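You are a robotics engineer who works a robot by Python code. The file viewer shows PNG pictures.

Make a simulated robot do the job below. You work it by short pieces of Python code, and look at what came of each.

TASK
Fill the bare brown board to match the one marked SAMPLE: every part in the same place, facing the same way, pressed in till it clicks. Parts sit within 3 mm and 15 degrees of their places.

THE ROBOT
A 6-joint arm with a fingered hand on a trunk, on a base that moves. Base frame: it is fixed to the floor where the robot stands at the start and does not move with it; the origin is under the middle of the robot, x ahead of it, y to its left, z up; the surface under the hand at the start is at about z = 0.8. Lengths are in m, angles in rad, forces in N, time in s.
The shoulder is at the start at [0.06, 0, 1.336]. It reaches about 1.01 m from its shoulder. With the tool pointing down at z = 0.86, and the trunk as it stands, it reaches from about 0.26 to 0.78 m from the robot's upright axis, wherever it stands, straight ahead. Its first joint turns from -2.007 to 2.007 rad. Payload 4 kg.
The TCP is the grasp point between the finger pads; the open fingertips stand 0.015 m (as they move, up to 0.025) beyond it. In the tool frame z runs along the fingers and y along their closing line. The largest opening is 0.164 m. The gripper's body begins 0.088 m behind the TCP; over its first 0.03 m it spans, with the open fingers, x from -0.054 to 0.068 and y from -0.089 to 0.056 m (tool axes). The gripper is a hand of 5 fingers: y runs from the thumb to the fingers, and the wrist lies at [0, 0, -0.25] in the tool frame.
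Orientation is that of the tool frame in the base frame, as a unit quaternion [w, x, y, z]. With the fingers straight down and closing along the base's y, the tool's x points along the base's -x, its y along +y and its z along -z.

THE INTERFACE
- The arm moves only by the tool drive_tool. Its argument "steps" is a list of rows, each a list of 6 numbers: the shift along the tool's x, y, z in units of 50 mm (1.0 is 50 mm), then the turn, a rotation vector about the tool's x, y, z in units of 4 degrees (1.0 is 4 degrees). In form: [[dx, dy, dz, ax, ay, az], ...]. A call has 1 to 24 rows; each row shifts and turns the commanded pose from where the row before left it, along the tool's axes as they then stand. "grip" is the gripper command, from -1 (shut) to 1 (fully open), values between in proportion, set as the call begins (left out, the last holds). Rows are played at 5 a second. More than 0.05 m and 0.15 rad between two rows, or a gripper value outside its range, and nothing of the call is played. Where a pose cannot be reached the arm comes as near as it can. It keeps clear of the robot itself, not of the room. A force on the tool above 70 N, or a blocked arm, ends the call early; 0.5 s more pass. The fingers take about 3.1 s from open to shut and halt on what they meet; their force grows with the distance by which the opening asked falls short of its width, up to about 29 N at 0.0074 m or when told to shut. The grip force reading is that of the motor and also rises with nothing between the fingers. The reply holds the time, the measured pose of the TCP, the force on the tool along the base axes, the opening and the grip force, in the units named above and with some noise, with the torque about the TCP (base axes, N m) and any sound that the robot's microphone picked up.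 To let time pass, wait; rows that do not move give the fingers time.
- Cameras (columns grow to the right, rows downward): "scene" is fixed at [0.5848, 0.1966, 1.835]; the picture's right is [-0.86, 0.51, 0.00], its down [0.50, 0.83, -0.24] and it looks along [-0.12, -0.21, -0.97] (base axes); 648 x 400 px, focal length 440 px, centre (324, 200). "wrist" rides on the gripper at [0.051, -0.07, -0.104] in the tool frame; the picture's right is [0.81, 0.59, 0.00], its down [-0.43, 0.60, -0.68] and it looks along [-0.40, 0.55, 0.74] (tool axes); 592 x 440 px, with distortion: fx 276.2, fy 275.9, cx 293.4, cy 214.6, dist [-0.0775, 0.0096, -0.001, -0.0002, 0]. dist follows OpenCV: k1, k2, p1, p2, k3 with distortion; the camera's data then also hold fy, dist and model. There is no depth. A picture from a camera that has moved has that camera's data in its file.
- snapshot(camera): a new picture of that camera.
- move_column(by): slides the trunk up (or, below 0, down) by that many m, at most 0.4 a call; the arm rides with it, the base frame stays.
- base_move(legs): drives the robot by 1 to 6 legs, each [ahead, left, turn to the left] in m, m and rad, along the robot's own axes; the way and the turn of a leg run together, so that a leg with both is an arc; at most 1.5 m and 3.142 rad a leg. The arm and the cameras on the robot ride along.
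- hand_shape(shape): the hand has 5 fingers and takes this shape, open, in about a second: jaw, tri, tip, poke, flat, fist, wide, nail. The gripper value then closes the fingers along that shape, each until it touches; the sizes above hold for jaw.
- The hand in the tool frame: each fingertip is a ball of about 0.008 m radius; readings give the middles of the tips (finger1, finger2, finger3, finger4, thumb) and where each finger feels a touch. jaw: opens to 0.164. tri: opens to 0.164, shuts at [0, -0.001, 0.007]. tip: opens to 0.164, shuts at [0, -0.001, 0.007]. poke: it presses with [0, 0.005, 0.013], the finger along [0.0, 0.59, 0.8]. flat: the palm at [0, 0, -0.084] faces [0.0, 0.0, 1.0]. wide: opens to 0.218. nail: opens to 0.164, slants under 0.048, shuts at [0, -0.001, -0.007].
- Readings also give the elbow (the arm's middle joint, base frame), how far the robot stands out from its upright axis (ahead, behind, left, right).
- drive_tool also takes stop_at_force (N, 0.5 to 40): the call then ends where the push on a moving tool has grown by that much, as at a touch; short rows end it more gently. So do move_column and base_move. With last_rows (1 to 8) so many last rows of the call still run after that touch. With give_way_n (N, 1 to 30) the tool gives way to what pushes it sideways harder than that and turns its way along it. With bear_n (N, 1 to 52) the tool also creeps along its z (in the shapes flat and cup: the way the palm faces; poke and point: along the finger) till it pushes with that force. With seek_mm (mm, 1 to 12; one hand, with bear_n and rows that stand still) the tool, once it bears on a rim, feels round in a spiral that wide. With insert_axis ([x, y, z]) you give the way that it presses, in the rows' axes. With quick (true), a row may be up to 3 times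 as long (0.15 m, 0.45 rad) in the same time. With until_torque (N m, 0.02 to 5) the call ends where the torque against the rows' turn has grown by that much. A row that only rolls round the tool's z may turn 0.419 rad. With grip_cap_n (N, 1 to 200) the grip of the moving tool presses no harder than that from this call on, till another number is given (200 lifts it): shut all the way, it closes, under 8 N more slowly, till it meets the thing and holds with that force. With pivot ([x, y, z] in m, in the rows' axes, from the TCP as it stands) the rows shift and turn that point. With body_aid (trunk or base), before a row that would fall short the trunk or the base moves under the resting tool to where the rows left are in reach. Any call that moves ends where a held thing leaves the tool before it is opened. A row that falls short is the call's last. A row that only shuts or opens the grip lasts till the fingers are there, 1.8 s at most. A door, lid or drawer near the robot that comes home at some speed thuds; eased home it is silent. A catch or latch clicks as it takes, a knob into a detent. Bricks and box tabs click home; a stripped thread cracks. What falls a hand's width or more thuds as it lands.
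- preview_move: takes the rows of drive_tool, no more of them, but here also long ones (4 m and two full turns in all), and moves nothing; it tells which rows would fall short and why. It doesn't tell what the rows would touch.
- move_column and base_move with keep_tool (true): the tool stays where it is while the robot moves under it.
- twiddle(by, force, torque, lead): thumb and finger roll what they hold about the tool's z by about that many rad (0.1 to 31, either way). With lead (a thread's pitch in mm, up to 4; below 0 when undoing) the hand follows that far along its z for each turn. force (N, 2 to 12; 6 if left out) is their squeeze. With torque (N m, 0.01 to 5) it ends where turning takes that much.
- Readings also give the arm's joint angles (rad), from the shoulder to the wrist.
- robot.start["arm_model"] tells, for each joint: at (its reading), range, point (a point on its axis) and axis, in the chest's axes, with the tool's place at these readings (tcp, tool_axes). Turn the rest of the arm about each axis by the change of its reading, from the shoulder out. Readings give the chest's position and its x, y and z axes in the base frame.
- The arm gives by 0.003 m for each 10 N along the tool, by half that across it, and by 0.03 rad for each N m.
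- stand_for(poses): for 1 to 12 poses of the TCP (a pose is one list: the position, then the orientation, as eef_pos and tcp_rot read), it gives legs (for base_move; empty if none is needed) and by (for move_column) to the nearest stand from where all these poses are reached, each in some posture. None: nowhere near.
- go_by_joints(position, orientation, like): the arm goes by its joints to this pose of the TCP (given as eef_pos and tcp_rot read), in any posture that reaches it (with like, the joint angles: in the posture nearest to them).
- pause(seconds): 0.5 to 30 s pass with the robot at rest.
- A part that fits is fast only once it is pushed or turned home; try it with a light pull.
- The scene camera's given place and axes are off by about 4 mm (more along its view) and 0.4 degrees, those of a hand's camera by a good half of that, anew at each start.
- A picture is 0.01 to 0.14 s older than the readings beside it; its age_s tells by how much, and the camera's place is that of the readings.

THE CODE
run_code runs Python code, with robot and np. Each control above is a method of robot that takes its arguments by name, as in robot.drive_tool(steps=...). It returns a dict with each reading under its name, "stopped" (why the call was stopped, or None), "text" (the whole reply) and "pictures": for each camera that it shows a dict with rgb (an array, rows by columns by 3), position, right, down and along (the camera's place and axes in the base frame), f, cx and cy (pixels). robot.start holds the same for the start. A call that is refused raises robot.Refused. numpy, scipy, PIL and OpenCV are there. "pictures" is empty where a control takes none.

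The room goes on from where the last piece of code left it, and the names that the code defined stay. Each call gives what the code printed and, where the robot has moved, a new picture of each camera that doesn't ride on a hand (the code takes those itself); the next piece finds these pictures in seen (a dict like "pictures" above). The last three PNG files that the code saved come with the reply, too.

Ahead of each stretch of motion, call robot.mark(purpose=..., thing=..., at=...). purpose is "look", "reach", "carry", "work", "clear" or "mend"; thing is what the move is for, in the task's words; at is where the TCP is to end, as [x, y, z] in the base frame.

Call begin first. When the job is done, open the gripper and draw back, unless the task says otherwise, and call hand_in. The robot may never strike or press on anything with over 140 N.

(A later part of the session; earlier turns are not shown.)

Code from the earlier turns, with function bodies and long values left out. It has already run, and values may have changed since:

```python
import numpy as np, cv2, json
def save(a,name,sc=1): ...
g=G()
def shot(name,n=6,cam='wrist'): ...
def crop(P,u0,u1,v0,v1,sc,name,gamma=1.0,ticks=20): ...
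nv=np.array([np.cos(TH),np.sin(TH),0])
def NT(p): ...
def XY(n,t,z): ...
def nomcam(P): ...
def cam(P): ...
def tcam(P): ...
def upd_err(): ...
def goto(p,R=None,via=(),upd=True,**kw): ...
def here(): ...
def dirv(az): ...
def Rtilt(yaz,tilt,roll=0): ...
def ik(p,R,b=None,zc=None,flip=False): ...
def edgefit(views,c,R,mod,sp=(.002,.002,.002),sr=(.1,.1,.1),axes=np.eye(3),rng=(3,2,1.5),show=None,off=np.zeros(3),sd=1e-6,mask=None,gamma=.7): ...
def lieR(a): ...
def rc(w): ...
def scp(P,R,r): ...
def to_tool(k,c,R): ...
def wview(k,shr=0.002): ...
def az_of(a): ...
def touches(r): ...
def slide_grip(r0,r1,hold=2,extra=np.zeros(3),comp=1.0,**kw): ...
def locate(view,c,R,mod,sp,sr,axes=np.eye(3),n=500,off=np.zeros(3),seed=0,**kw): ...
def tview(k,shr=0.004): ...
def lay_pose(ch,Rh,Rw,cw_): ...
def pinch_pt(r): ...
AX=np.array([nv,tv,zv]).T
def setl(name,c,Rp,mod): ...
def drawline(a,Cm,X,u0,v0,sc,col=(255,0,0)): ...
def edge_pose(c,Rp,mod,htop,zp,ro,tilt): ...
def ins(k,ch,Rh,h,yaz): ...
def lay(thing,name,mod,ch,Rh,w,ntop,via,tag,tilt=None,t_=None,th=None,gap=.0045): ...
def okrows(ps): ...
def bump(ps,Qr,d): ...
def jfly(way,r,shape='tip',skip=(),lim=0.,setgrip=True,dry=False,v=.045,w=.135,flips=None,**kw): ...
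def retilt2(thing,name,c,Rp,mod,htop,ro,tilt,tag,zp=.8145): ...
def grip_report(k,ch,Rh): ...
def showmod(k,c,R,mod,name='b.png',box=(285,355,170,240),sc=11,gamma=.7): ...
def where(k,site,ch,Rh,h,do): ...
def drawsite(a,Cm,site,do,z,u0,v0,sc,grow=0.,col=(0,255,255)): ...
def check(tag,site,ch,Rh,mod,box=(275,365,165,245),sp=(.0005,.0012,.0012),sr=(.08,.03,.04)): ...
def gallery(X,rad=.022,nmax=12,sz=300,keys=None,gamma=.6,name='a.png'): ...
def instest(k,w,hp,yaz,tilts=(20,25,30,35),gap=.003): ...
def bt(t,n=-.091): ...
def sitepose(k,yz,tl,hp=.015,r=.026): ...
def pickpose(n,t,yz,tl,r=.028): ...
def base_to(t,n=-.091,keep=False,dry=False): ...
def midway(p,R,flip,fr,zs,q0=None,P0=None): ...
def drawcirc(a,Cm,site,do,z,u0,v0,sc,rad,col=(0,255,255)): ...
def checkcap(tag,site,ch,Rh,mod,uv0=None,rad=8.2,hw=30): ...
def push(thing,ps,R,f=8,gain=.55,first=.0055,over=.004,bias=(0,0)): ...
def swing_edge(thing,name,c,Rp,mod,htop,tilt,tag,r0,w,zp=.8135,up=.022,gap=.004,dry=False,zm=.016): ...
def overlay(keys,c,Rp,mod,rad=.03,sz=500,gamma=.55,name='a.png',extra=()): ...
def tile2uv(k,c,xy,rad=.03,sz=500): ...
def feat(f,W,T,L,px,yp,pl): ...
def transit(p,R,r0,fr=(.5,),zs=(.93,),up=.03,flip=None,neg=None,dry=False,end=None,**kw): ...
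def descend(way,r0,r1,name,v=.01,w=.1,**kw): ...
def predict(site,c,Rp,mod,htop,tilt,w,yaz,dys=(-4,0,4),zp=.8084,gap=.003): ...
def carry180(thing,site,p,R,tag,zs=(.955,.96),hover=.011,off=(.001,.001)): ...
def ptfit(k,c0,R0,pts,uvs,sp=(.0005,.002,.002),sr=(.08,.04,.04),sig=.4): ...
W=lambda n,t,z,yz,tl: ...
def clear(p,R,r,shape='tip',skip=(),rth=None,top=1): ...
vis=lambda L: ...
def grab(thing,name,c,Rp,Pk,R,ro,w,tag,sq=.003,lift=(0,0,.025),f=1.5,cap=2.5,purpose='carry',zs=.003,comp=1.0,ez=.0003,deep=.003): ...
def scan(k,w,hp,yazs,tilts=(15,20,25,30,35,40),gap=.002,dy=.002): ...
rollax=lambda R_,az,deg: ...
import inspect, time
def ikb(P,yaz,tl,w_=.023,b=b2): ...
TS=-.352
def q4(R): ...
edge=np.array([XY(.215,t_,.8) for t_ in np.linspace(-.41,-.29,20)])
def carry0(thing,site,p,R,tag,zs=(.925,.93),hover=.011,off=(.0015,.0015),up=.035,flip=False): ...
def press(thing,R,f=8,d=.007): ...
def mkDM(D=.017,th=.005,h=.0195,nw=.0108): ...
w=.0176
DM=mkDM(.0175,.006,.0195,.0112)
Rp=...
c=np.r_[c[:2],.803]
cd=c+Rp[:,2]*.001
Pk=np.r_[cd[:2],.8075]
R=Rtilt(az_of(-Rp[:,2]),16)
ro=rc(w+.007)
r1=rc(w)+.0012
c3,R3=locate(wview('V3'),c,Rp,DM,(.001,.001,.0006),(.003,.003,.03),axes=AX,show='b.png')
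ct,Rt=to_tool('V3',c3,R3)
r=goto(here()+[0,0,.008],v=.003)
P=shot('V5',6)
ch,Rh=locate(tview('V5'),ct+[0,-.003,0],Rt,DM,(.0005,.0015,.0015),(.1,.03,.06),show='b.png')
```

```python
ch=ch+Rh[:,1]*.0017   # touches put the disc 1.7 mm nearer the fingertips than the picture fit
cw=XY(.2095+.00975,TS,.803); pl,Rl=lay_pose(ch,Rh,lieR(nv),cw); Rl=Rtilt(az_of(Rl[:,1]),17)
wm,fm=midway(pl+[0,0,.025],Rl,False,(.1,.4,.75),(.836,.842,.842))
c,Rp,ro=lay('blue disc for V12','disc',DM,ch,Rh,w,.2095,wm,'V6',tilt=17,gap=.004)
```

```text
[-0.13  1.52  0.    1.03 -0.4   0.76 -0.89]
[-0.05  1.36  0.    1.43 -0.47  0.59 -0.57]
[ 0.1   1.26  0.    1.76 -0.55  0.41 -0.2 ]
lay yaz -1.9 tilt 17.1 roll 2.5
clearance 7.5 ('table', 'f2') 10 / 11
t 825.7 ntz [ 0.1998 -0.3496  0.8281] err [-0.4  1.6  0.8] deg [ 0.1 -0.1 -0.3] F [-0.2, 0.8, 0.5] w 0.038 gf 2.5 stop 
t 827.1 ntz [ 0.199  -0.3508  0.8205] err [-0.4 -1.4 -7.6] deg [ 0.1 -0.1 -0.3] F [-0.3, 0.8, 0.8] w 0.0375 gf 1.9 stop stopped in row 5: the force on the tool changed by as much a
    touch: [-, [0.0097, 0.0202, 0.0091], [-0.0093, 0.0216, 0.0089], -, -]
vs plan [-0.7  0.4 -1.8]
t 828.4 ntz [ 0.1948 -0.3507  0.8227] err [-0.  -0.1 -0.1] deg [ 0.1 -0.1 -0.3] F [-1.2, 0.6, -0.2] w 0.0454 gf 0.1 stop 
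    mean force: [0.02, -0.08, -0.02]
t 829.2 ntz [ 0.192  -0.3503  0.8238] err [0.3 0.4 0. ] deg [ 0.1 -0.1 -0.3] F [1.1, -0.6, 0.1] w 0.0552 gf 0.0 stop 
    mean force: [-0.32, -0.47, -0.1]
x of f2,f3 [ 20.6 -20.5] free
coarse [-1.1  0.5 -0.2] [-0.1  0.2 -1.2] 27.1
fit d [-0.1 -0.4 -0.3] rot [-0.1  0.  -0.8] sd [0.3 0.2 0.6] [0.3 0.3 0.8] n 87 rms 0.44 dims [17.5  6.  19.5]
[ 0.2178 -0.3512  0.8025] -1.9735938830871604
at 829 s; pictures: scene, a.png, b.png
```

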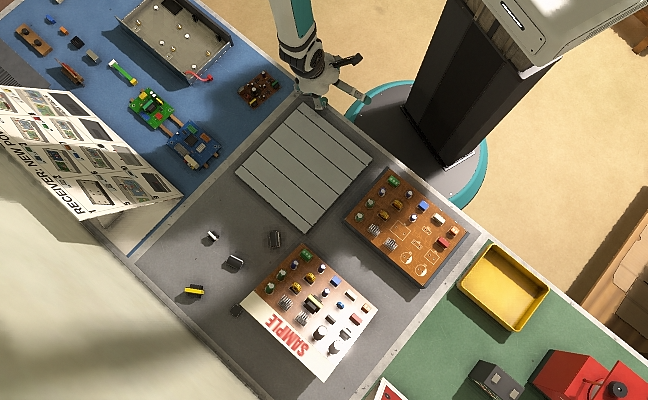

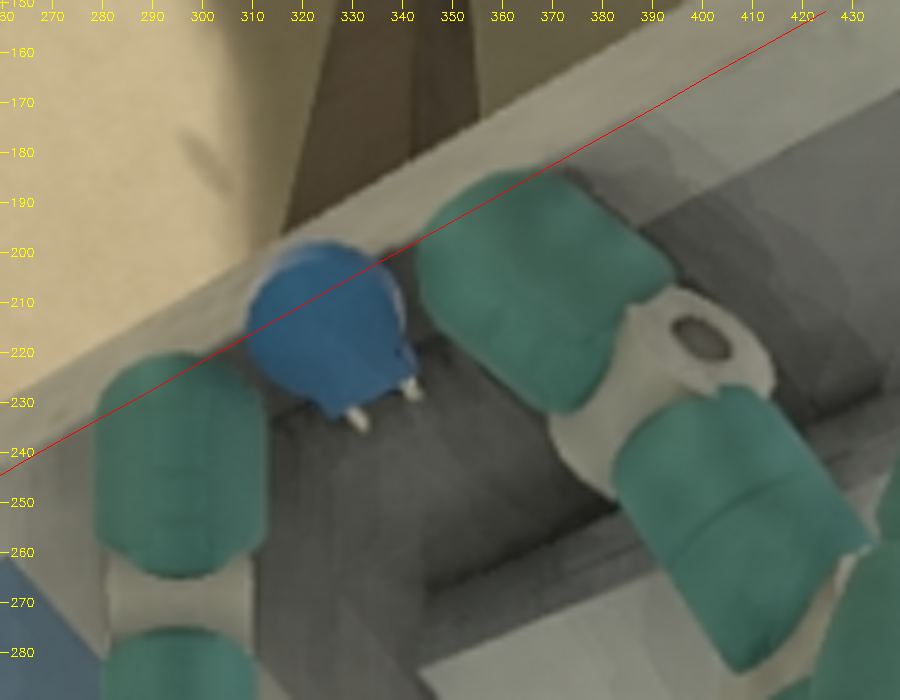

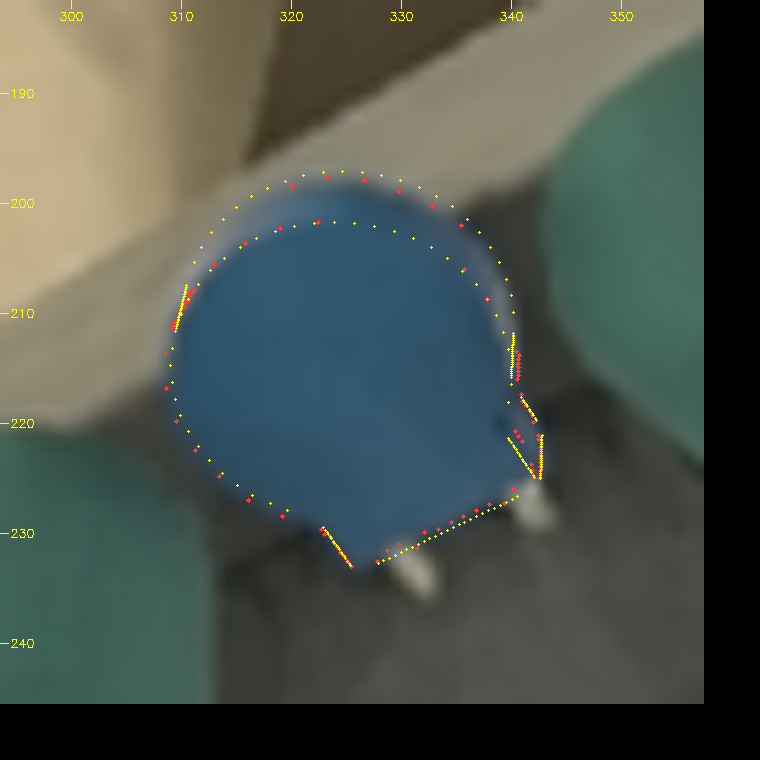

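```python
c=np.r_[c[:2],.803]; c0,Rp0=c,Rp
c,Rp=retilt2('blue disc for V12','disc',c,Rp,DM,.0078,ro,-63,'V7')
```

```text
clearance 1.8 ('table', 'f3') 0 / 13
bump [0.007 0.014 0.021]
t 832.8 ntz [ 0.1972 -0.3521  0.7911] err [ 1.  -1.4 -1.1] deg [ 0.1 -0.2 -0.1] F [0.2, -0.8, -0.3] w 0.0554 gf 0.0 stop 
[1.222, 1.836, 0.0, 1.744, -1.297, -1.178, -0.475]
coarse [-0.1 -1.7 -0.3] [ 0.1 -0.  -0.4] 25.2
fit d [ 4.3 -1.   0.1] rot [-0.1  0.1 -0.3] sd [1.1 0.4 0.2] [0.3 0.3 1.1] n 48 rms 0.49 dims [17.5  6.  19.5]
[ 0.2221 -0.3539  0.8028] -2.6097855931860097 [ 0.2164 -0.3528  0.8134] [[0.0206, 0.028, 0.0058], [-0.0207, 0.029, 0.0076]]
at 833 s; pictures: scene, b.png, a.png
```

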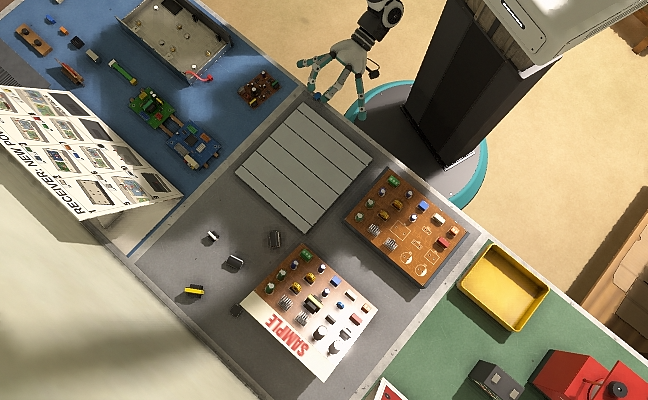

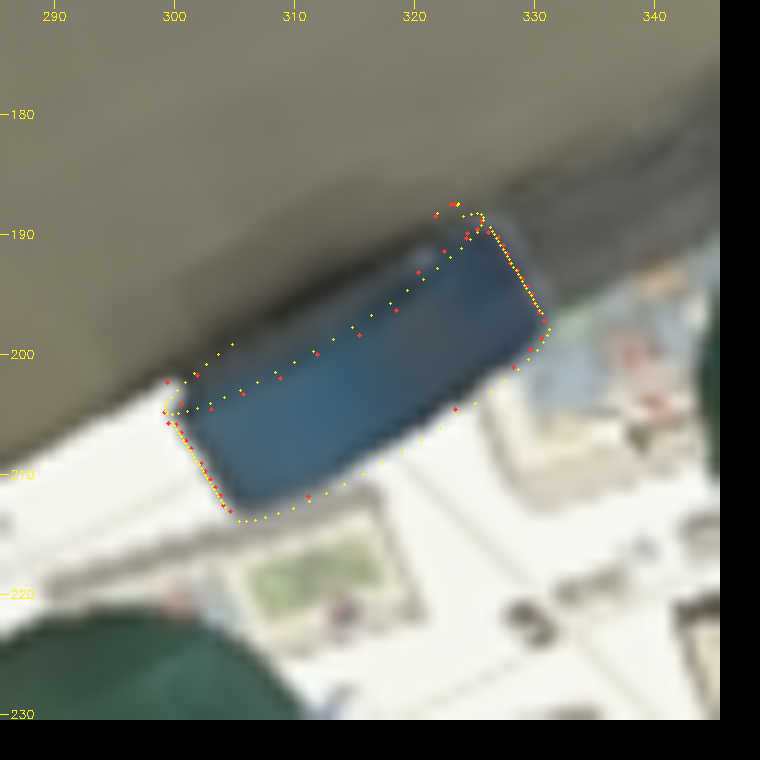

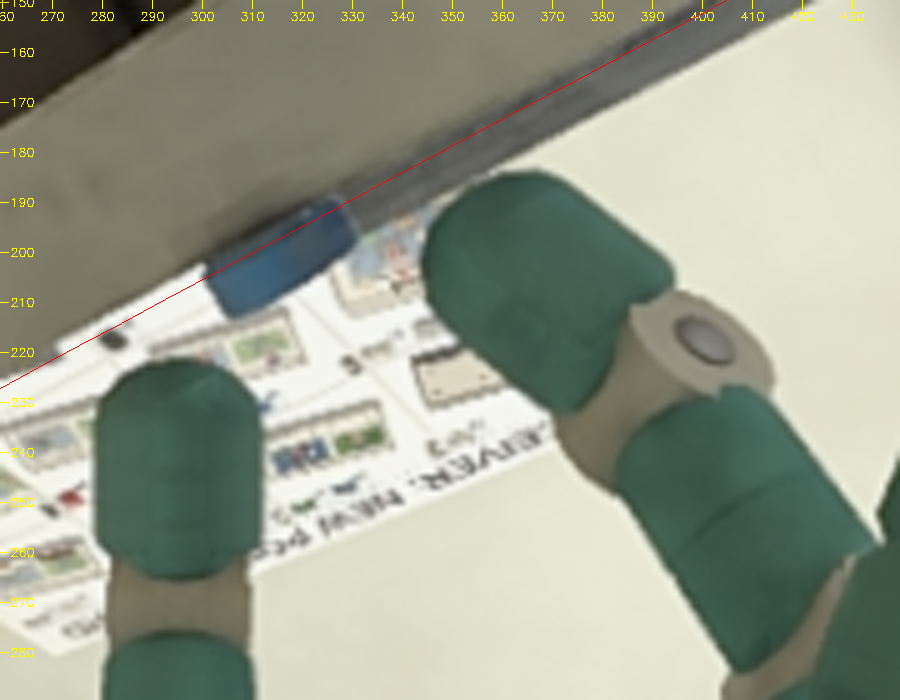

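```python
c=XY(.2187,-.3522,.803); Rp=lieR(dirv(-2)); setl('disc',c,Rp,DM)
Pk,R,p=edge_pose(c,Rp,DM,.0075,.8075,ro,-63); print(NT(Pk))
robot.mark(purpose='reach',thing='blue disc for V12',at=list(scp(Pk,R,rc(w))))
r1=rc(w)+.0012
r=goto(scp(Pk+[0,0,.003],R,ro),R,v=.004)
r=slide_grip(ro,r1,hold=2,extra=Pk+[0,0,.003]-pinch_pt(ro),grip_cap_n=2.5); upd_err()
r=goto(scp(Pk-[0,0,.003],R,r1),R,v=.0015,stop_at_force=2,upd=False); g.R=R; print(NT(pinch_pt(r1)),r['fingertips'][1:3])
P=shot('V8',6); save(crop(P,270,380,160,260,8,None,.7,10),'a.png')
```

```text
[ 0.2165 -0.3521  0.8075]
t 833.6 ntz [ 0.1973 -0.3506  0.7891] err [-0.2  0.8  0.9] deg [ 0.1 -0.2 -0. ] F [0.3, 0.0, -0.4] w 0.0554 gf 0.2 stop 
t 834.9 ntz [ 0.1992 -0.3501  0.7924] err [-0.5  1.4  0.2] deg [ 0.1 -0.2 -0. ] F [0.6, 0.5, -0.1] w 0.0434 gf 0.0 stop 
    mean force: [-0.1, 0.23, 0.16]
t 836.5 ntz [ 0.1995 -0.3526  0.7889] err [ 1.  -2.3 -3.5] deg [ 0.1 -0.2 -0. ] F [0.5, 0.2, 0.7] w 0.0434 gf 0.0 stop stopped in row 6: the force on the tool changed by as much a
[ 0.2166 -0.3532  0.8072] [[0.0176, 0.0237, 0.0068], [-0.0181, 0.0243, 0.0058]]
at 836 s; pictures: scene, a.png
```

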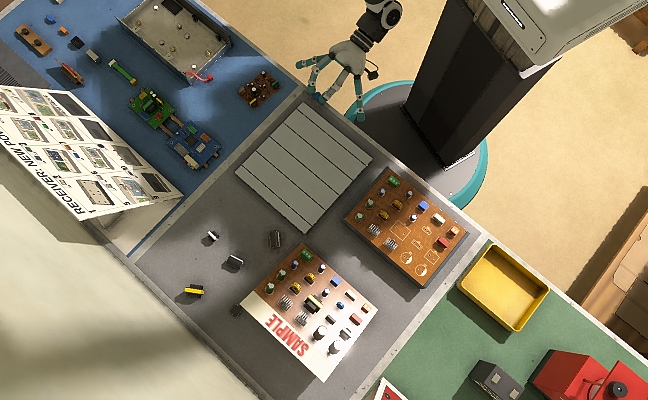

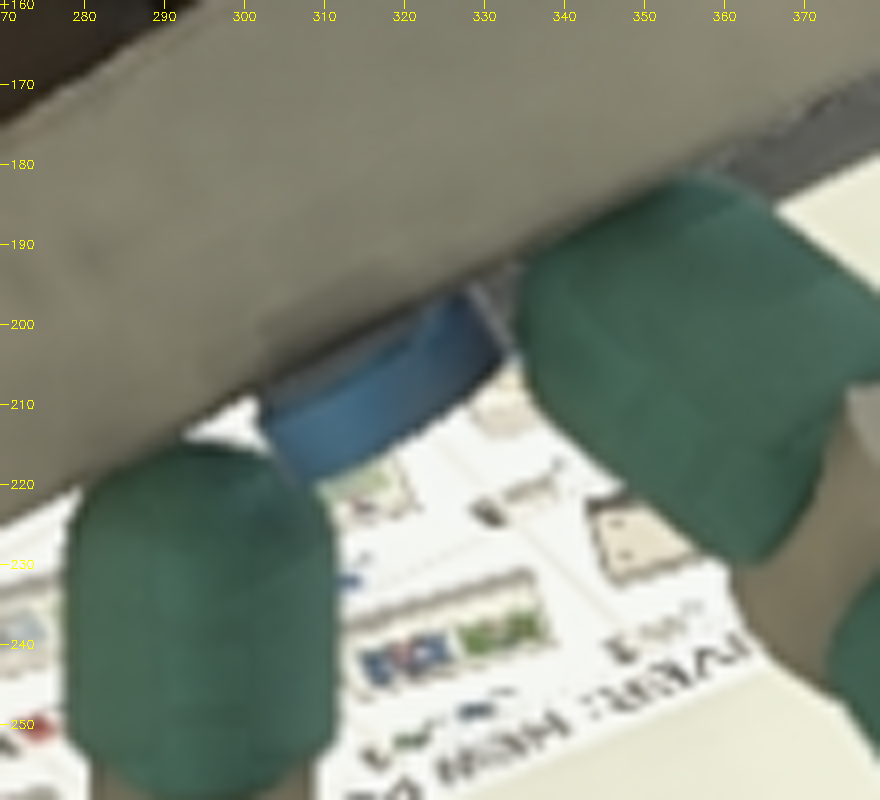

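```python
g.rl=rc(w)-.0028
r=slide_grip(r1,g.rl,hold=3,comp=.6,grip_cap_n=2.5); print(r['fingertips'][1:3],r['fingertips'][4])
P=shot('V9',4); a=crop(P,270,380,160,260,6,None,.7,10)
if touches(r):
    robot.mark(purpose='carry',thing='blue disc for V12',at=list(here()+XY(.004,0,.005)))
    r=goto(here()+XY(.004,0,.0055),via=[(here()+XY(0,0,.003),g.R)],v=.002); print(r['fingertips'][1:3],r['fingertips'][4])
    P=shot('V10',6); a=np.hstack([a,crop(P,270,380,160,260,6,None,.7,10)])
save(a,'a.png')
```

```text
t 837.7 ntz [ 0.1997 -0.3523  0.7916] err [-0.7  0.1  1. ] deg [ 0.1 -0.1  0. ] F [0.1, 0.0, 2.9] w 0.0356 gf 0.1 stop 
    mean force: [0.15, 0.14, 1.83]
    touch: [-, [0.0136, 0.0191, 0.0112], [-0.0149, 0.0194, 0.0126], -, -]
[[0.0159, 0.0215, 0.0067], [-0.0161, 0.0228, 0.0078]] [0.0001, -0.0265, 0.0061]
t 839.4 ntz [ 0.2042 -0.3526  0.7956] err [-0.2 -0.1 -0.5] deg [ 0.1 -0.1  0. ] F [0.6, -0.4, -1.0] w 0.035 gf 0.1 stop 
    touch: [-, [0.0093, 0.0189, 0.0078], [-0.0088, 0.0182, 0.0064], -, -]
[[0.0148, 0.0209, 0.0066], [-0.0153, 0.0195, 0.0063]] [0.0003, -0.026, 0.0074]
at 839 s; pictures: scene, a.png
```

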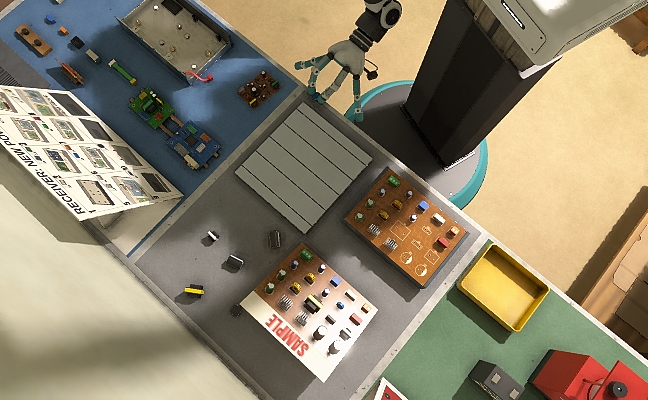

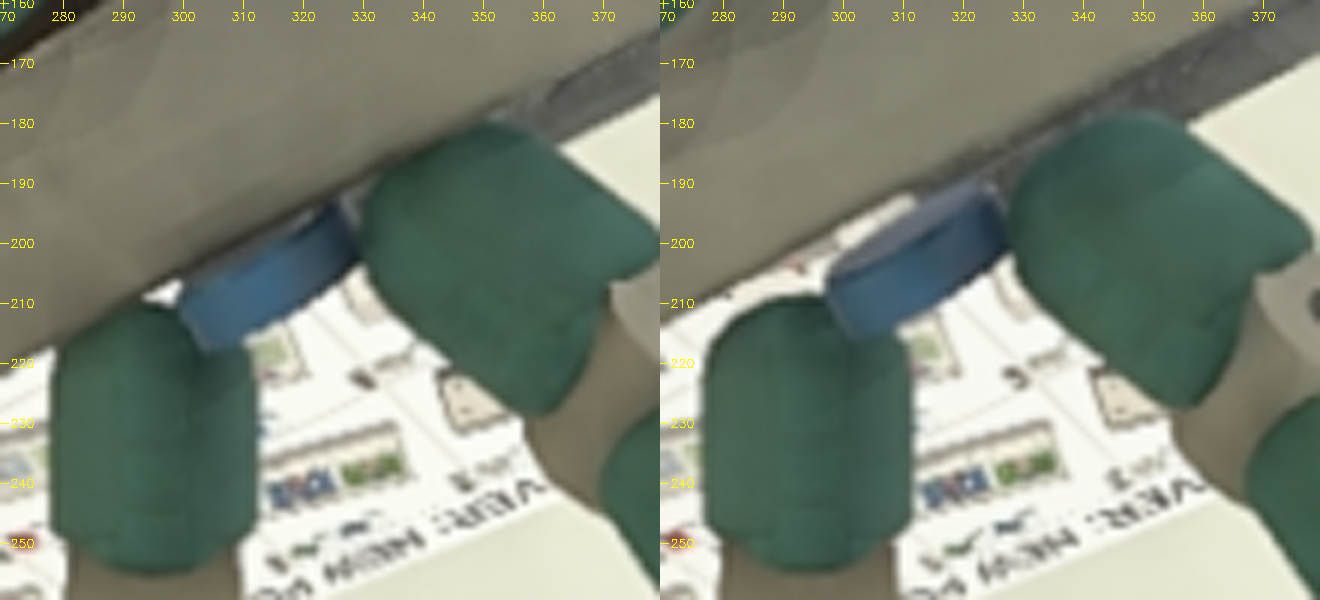

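```python
g.rf=g.rl-.003
r=slide_grip(g.rl,g.rf,hold=5,comp=1.0,extra=np.array([0,0,.001]),grip_cap_n=8); print(r['fingertips'][1:3],r['fingertips'][4],g.rf); time.sleep(.5)
P=shot('V11',6); save(crop(P,280,350,175,235,13,None,.7,5),'a.png')
```

```text
t 841.2 ntz [ 0.2057 -0.3524  0.7988] err [0.3 0.4 0. ] deg [ 0.1 -0.1  0. ] F [-0.2, 0.4, 0.3] w 0.0288 gf 0.1 stop 
    mean force: [-0.22, -0.04, -0.24]
    touch: [-, [0.0086, 0.0186, 0.0087], [-0.0082, 0.0185, 0.0094], -, -]
[[0.0154, 0.0213, 0.0089], [-0.0155, 0.0212, 0.0083]] [0.0004, -0.0231, 0.0075] 0.022771428571428578
at 842 s; pictures: scene, a.png
```

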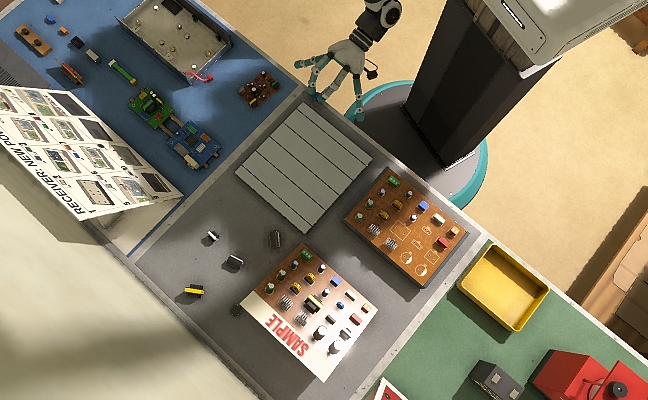

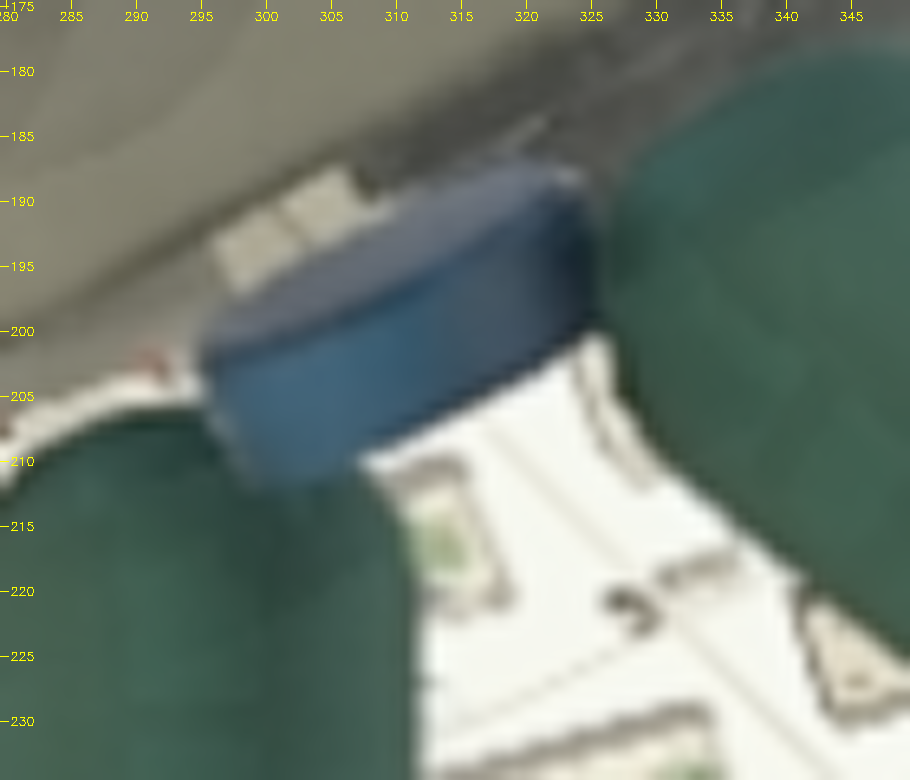

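```python
DM=mkDM(.0172,.006,.0193,.0112)
ch,Rh=to_tool('V9',c,Rp); print((ch*1e3).round(1))
c1,R1=locate(tview('V9'),ch,Rh,DM,(.0005,.001,.001),(.01,.005,.01)); print((c1*1e3).round(1))
c2,R2=locate(tview('V11'),c1+[0,-.003,0],R1,DM,(.0005,.0012,.0012),(.06,.01,.03),show='b.png'); grip_report('V11',c2,R2); print((c2*1e3).round(1),[NT((g.R@R2)[:,i]).round(3) for i in range(3)])
ims=[]
for k,cc,RR in(('V10',None,None),('V11',c2,R2)):
    if cc is None: cc,RR=locate(tview(k),c1+[0,-.001,0],R1,DM,(.0005,.0012,.0012),(.06,.01,.03))
    a=showmod(k,cc,RR,DM,None,box=(285,340,175,225),sc=14,gamma=.6)
    for s in(-1,1): drawline(a,tcam(k),np.array([cc+RR@[s*.0037,0,-.00965-d] for d in(0,.004)]),285,175,14)
    ims.append(a)
save(np.hstack(ims),'a.png')
```

```text
[ 0.8 18.7 11.9]
coarse [-0.6 -0.1 -1.1] [0.1 0.2 0.2] 23.8
fit d [ 0.1 -0.6 -1. ] rot [-0.5  0.1  0.6] sd [0.3 0.5 0.7] [0.7 0.3 0.7] n 39 rms 0.45 dims [17.2  6.  19.3]
[ 0.3 18.1  9.7]
coarse [-0.  -0.5  0.9] [-1.8 -0.1  0.3] 25.9
fit d [ 0.2 -0.2 -0.7] rot [-0.2  0.1  3.2] sd [0.3 0.5 0.7] [1.2 0.6 1.1] n 50 rms 0.52 dims [17.2  6.  19.3]
balls in part frame (mm) [[-15.5, 5.5, -2.0], [15.3, 7.8, -2.4]]
[ 0.4 14.4  9.9] [array([-0.064, -0.996, -0.069]), array([-0.041, -0.066,  0.997]), array([-0.997,  0.067, -0.036])]
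coarse [-0.4 -0.6  0.1] [ 0.5 -0.2 -0. ] 25.6
fit d [ 0.2 -0.2 -0.2] rot [-0.5 -0.  -0.1] sd [0.3 0.5 0.7] [0.7 0.6 0.9] n 44 rms 0.43 dims [17.2  6.  19.3]
at 842 s; pictures: b.png, a.png
```

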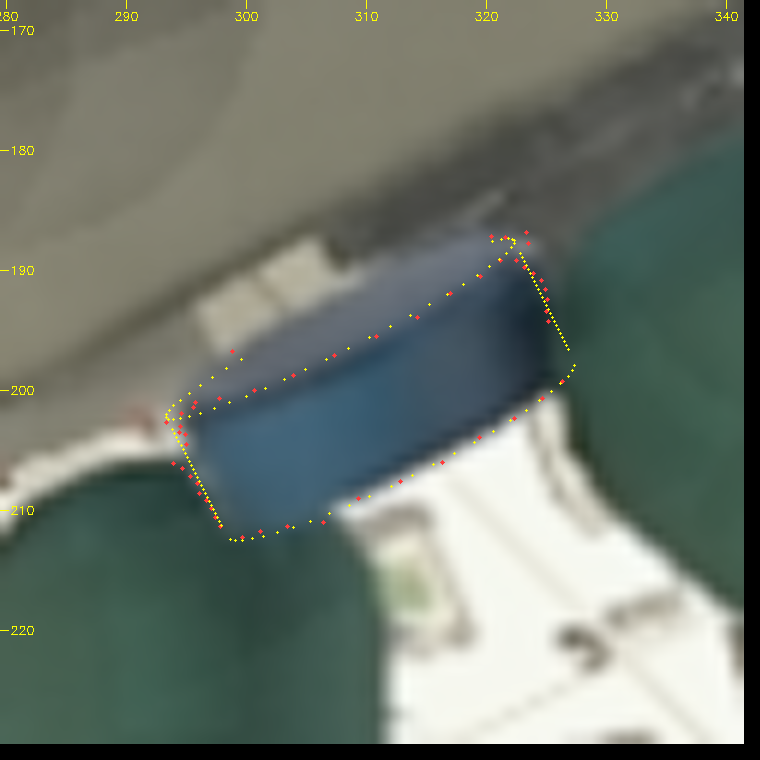

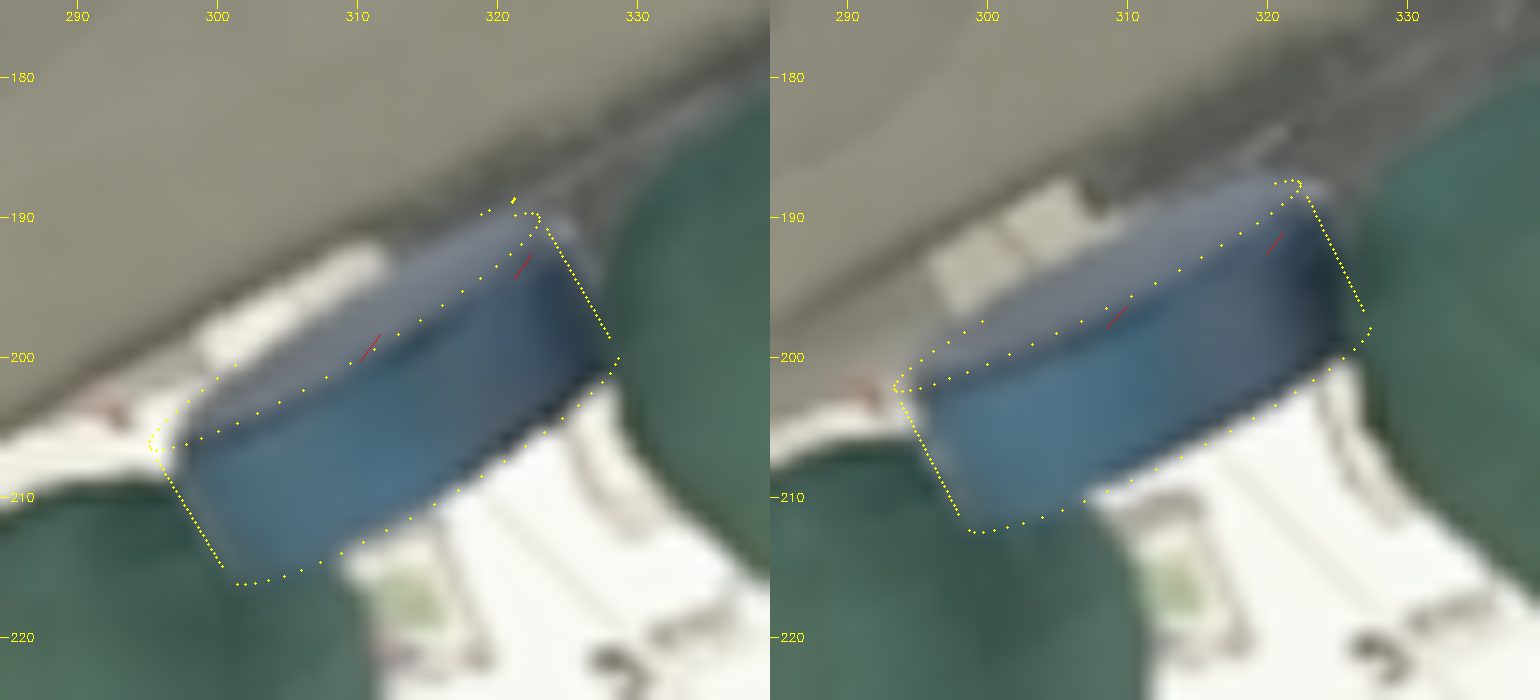

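```python
r=robot.pause(seconds=2); g.last=r; print(r['fingertips'][1:3],touches(r))
P=shot('V12',6); c3,R3=edgefit([tview('V12')],c2,R2,DM,sp=(.0004,.001,.001),sr=(.04,.01,.03),rng=(1.5,1.25)); grip_report('V12',c3,R3)
save(np.hstack([crop(g.pics[k],285,340,175,225,13,None,.6,5) for k in('V11','V12')]),'a.png')
p,R=ins('V12',c3,R3,.0193,0); r1=rc(w+.003); print(clear(p,R,g.rf,top=3),clear(p-R[:,1]*.809*(r1-g.rf),R,r1,top=3),ik(p,R).round(2))
```

```text
[[0.0134, 0.0175, 0.0068], [-0.0135, 0.0178, 0.0064]] touch: [-, [0.011, 0.0124, 0.0098], -, -, -]
fit d [ 0.  -0.3  0.4] rot [ 0.  -0.  -0.3] sd [0.3 0.5 0.7] [1.5 0.6 1.2] n 14 rms 0.52 dims [17.2  6.  19.3]
balls in part frame (mm) [[-13.2, 3.9, 1.8], [13.6, 6.0, 1.2]]
ins yaz 4.5 tilt 29.0 roll 1.7 pinch h 10.4
[(3.0, 'holder', 'f3'), (6.2, 'bC11', 'f2'), (6.8, 'bF17', 'th')] [(2.6, 'bC11', 'f2'), (2.9, 'holder', 'f3'), (7.7, 'bC13', 'f3')] [-0.74  1.35  0.    1.45  0.27  0.83  0.13]
at 844 s; pictures: scene, a.png
```

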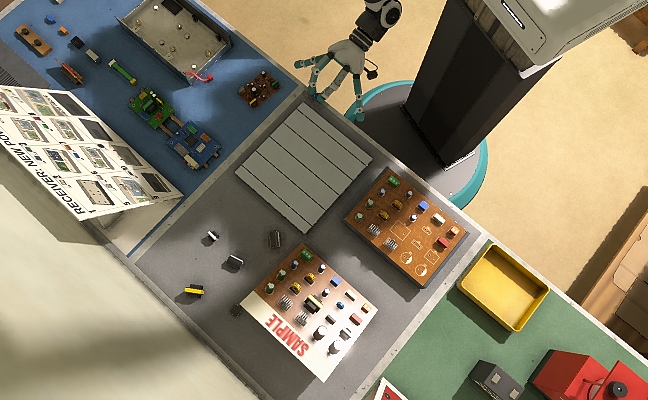

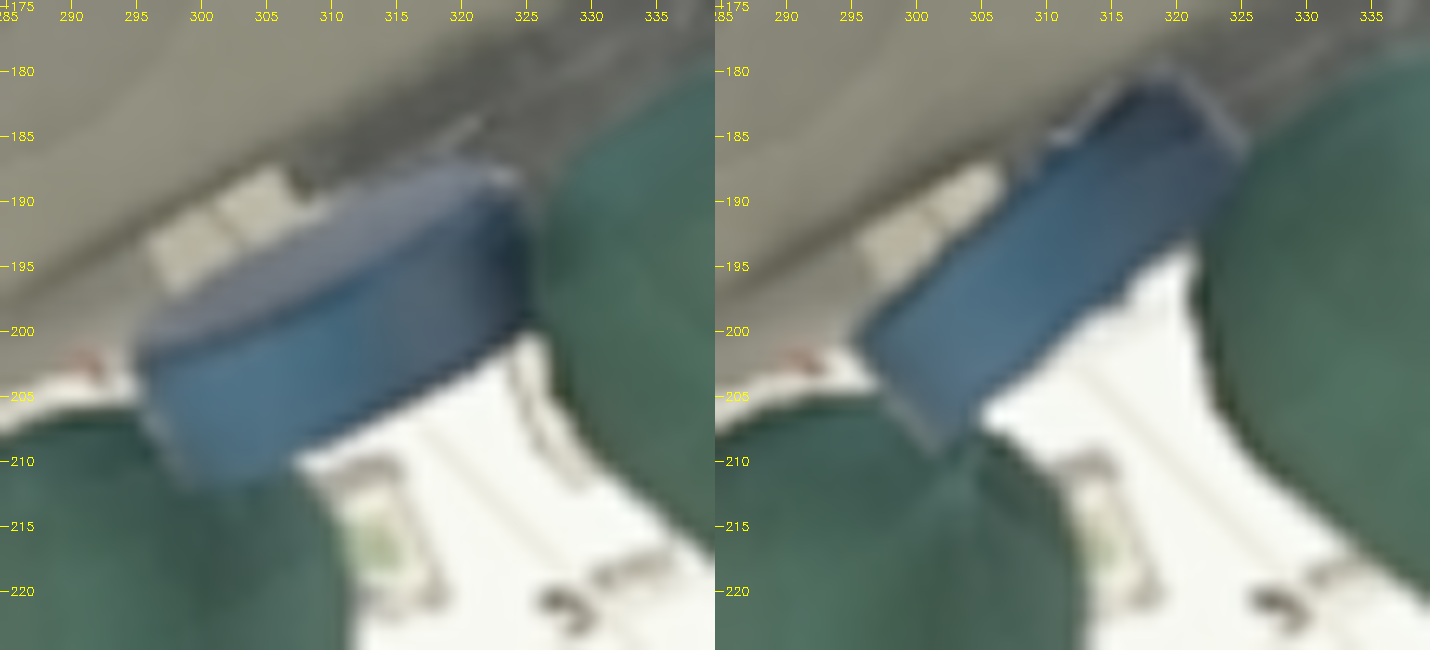

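```python
n_=nomcam(g.pics['V12']); cw=n_['pt']+n_['Rt']@c2; Rw=n_['Rt']@R2
c4,R4=locate(wview('V12'),cw-[0,0,.003],rollax(Rw,0,-15),DM,(.002,.001,.0015),(.15,.1,.05),axes=AX,show='b.png',n=900); print(NT(c4),[NT(R4[:,i]).round(3) for i in range(3)],NT(pinch_pt(g.rf)))
a=crop(g.pics['V12'],270,360,160,240,11,None,.6,10); drawline(a,cam('V12'),edge,270,160,11); save(a,'a.png')
```

```text
coarse [ 2.5 -0.2  0.3] [-0.7  5.3  1. ] 25.6
fit d [-0.4  0.5  0.4] rot [ 0.4 -5.2  0.4] sd [1.1 0.5 0.4] [1.1 2.6 2.9] n 36 rms 0.52 dims [17.2  6.  19.3]
[ 0.2231 -0.3521  0.805 ] [array([-0.039, -0.98 ,  0.195]), array([-0.046,  0.197,  0.979]), array([-0.998,  0.029, -0.053])] [ 0.2199 -0.3531  0.812 ]
at 844 s; pictures: b.png, a.png
```

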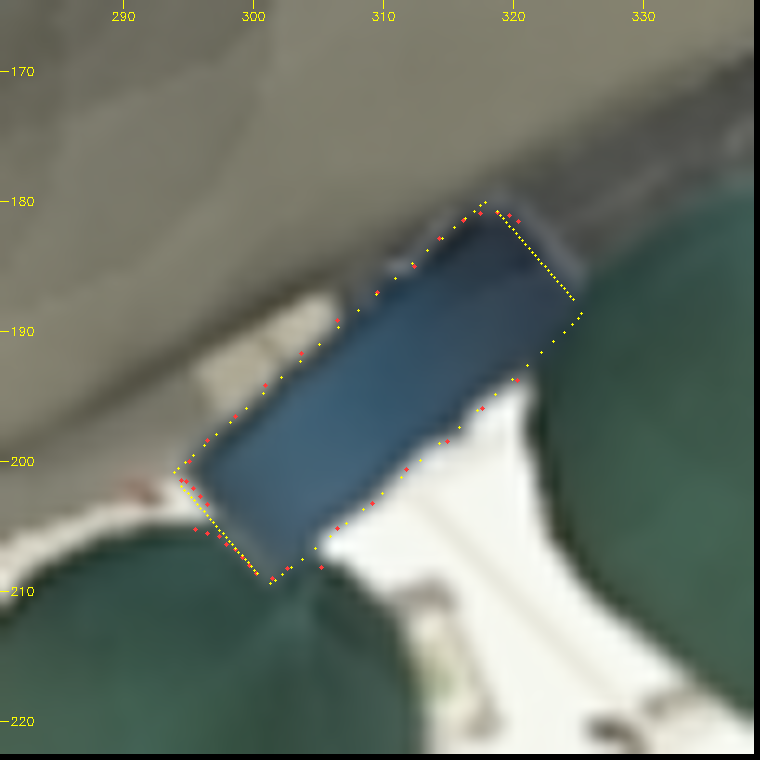

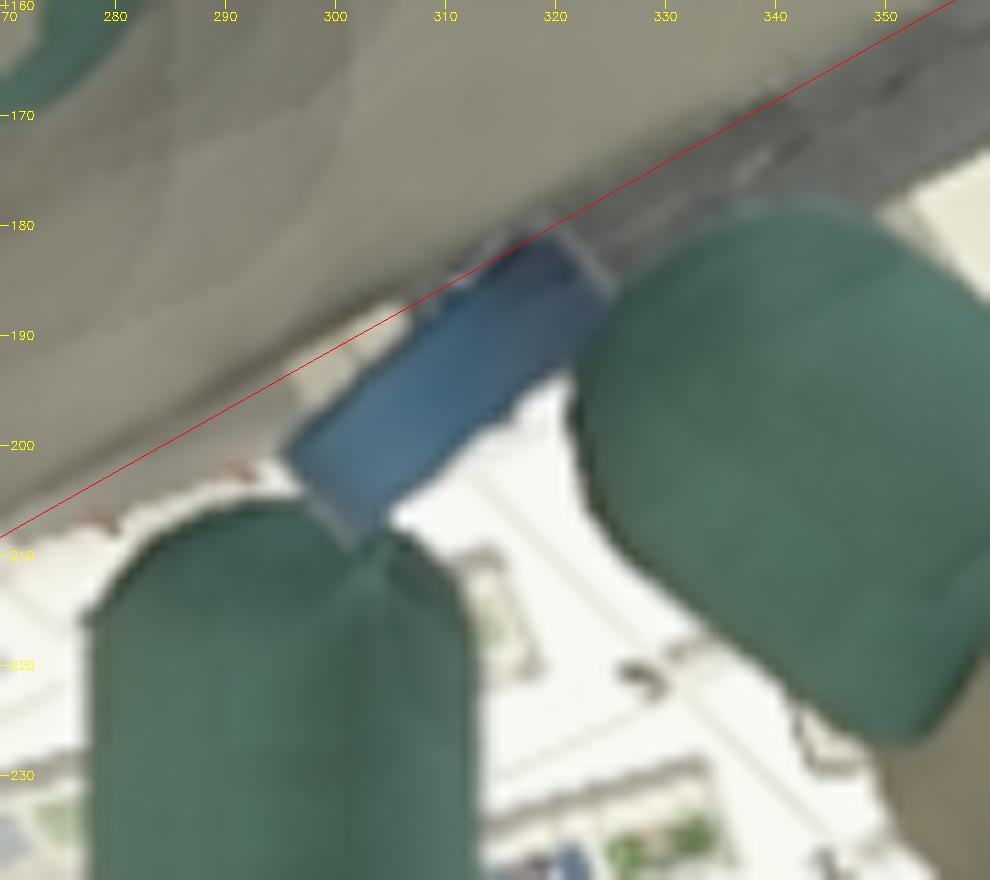

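```python
robot.mark(purpose='mend',thing='blue disc for V12',at=list(here()))
r1=rc(w)+.0025
r=slide_grip(g.rf,r1,hold=3,comp=.9,grip_cap_n=2.5); upd_err()
P=shot('V13',6); c4,R4=locate(wview('V13'),XY(.2222,-.352,.803),lieR(dirv(-2)),DM,(.0015,.0015,.0007),(.003,.003,.03),axes=AX,show='b.png'); print(NT(c4),NT(pinch_pt(r1)))
a=crop(P,270,360,160,240,11,None,.6,10); drawline(a,cam('V13'),edge,270,160,11); save(a,'a.png')
```

```text
t 845.1 ntz [ 0.2019 -0.353   0.7945] err [-0.4 -0.7  1.1] deg [0.1 0.1 0. ] F [0.5, -0.5, -0.7] w 0.0461 gf 0.0 stop 
    mean force: [0.01, -0.12, 0.08]
coarse [-1.2 -1.7  0.8] [ 0.1 -0.  -0.1] 25.0
fit d [ 1.  -0.2 -0.2] rot [ 0.  0. -0.] sd [0.9 0.4 0.2] [0.2 0.2 1.7] n 49 rms 0.4 dims [17.2  6.  19.3]
[ 0.222  -0.3539  0.8036] [ 0.2196 -0.3536  0.8137]
at 845 s; pictures: scene, b.png, a.png
```

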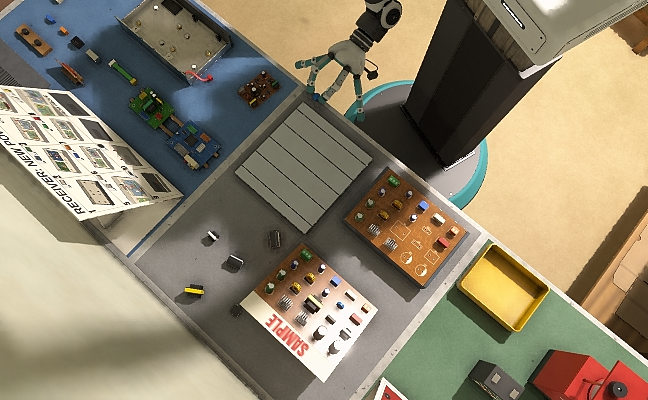

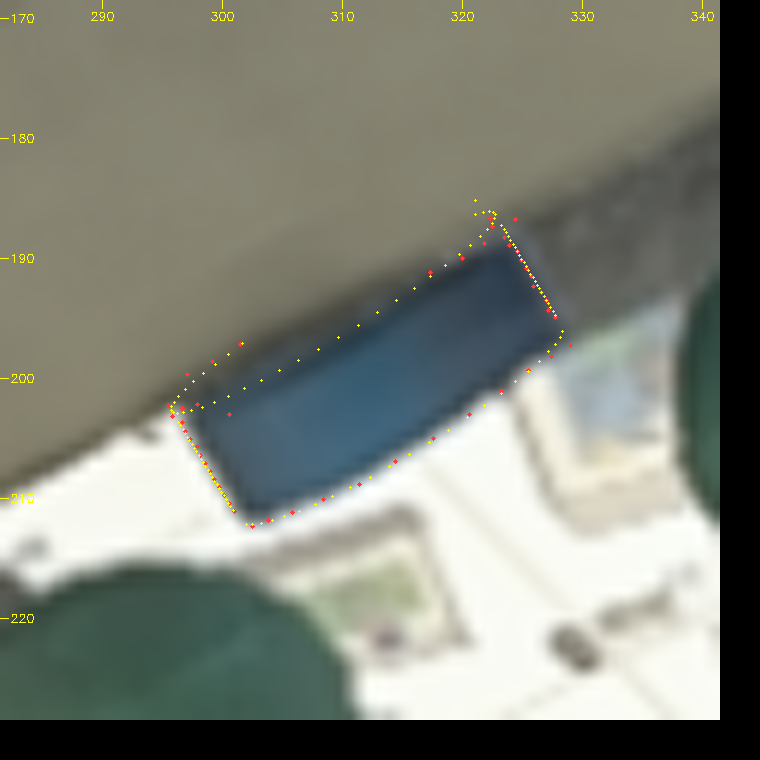

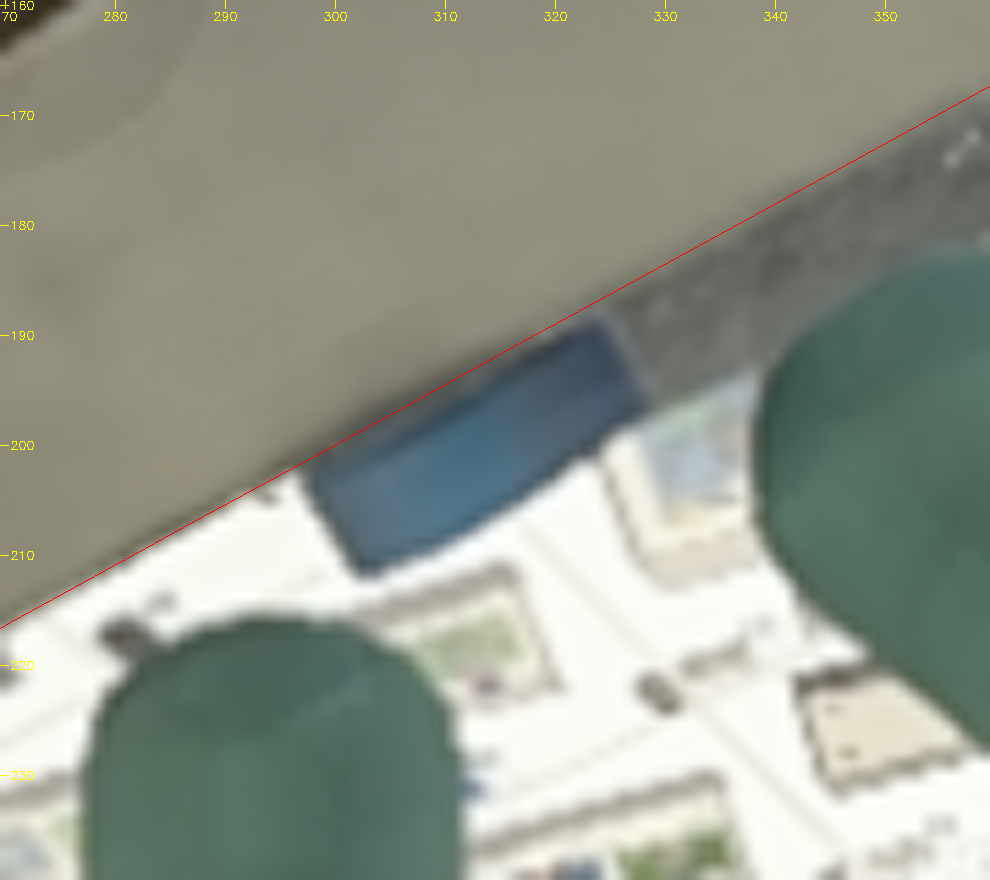

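```python
P0=pinch_pt(r1)+[0,0,.001]; robot.mark(purpose='look',thing='blue disc for V12',at=list(scp(P0,Rtilt(-2,-18),r1)))
way=[(scp(P0,Rtilt(-2,tl),r1),Rtilt(-2,tl)) for tl in(-48,-33,-18)]
r=jfly(way,r1,flips=[False]*3,setgrip=False,skip=('ldisc',),w=.13)
P=shot('V14',6); c,Rp=locate(wview('V14'),XY(.2215,-.3535,.803),lieR(dirv(-2)),DM,(.0015,.0015,.0003),(.003,.003,.12),axes=AX,show='b.png'); print(NT(c),az_of(-Rp[:,2]))
a=crop(P,280,360,170,240,12,None,.6,10); drawline(a,cam('V14'),edge,280,170,12)
for s in(-1,1): drawline(a,cam('V14'),np.array([c+Rp@[s*.0037,0,-.00965-d] for d in(0,.004)]),280,170,12)
save(a,'a.png')
```

```text
clearance 6.9 ('table', 'f3') 0 / 8
t 847.8 ntz [ 0.1928 -0.3523  0.8118] err [-0.8  0.2 -1.8] deg [ 0.  -0.2 -0.1] F [-0.6, -0.5, 0.2] w 0.0463 gf 0.1 stop 
coarse [-1.9  0.9 -0.2] [-0.  -0.1  5.5] 22.5
fit d [ 0.4 -0.1 -0.4] rot [-0.   0.1 -1.2] sd [0.6 0.3 0.4] [0.2 0.2 1.2] n 59 rms 0.56 dims [17.2  6.  19.3]
[ 0.22   -0.3527  0.8024] 2.3337093487038723
at 848 s; pictures: scene, b.png, a.png
```

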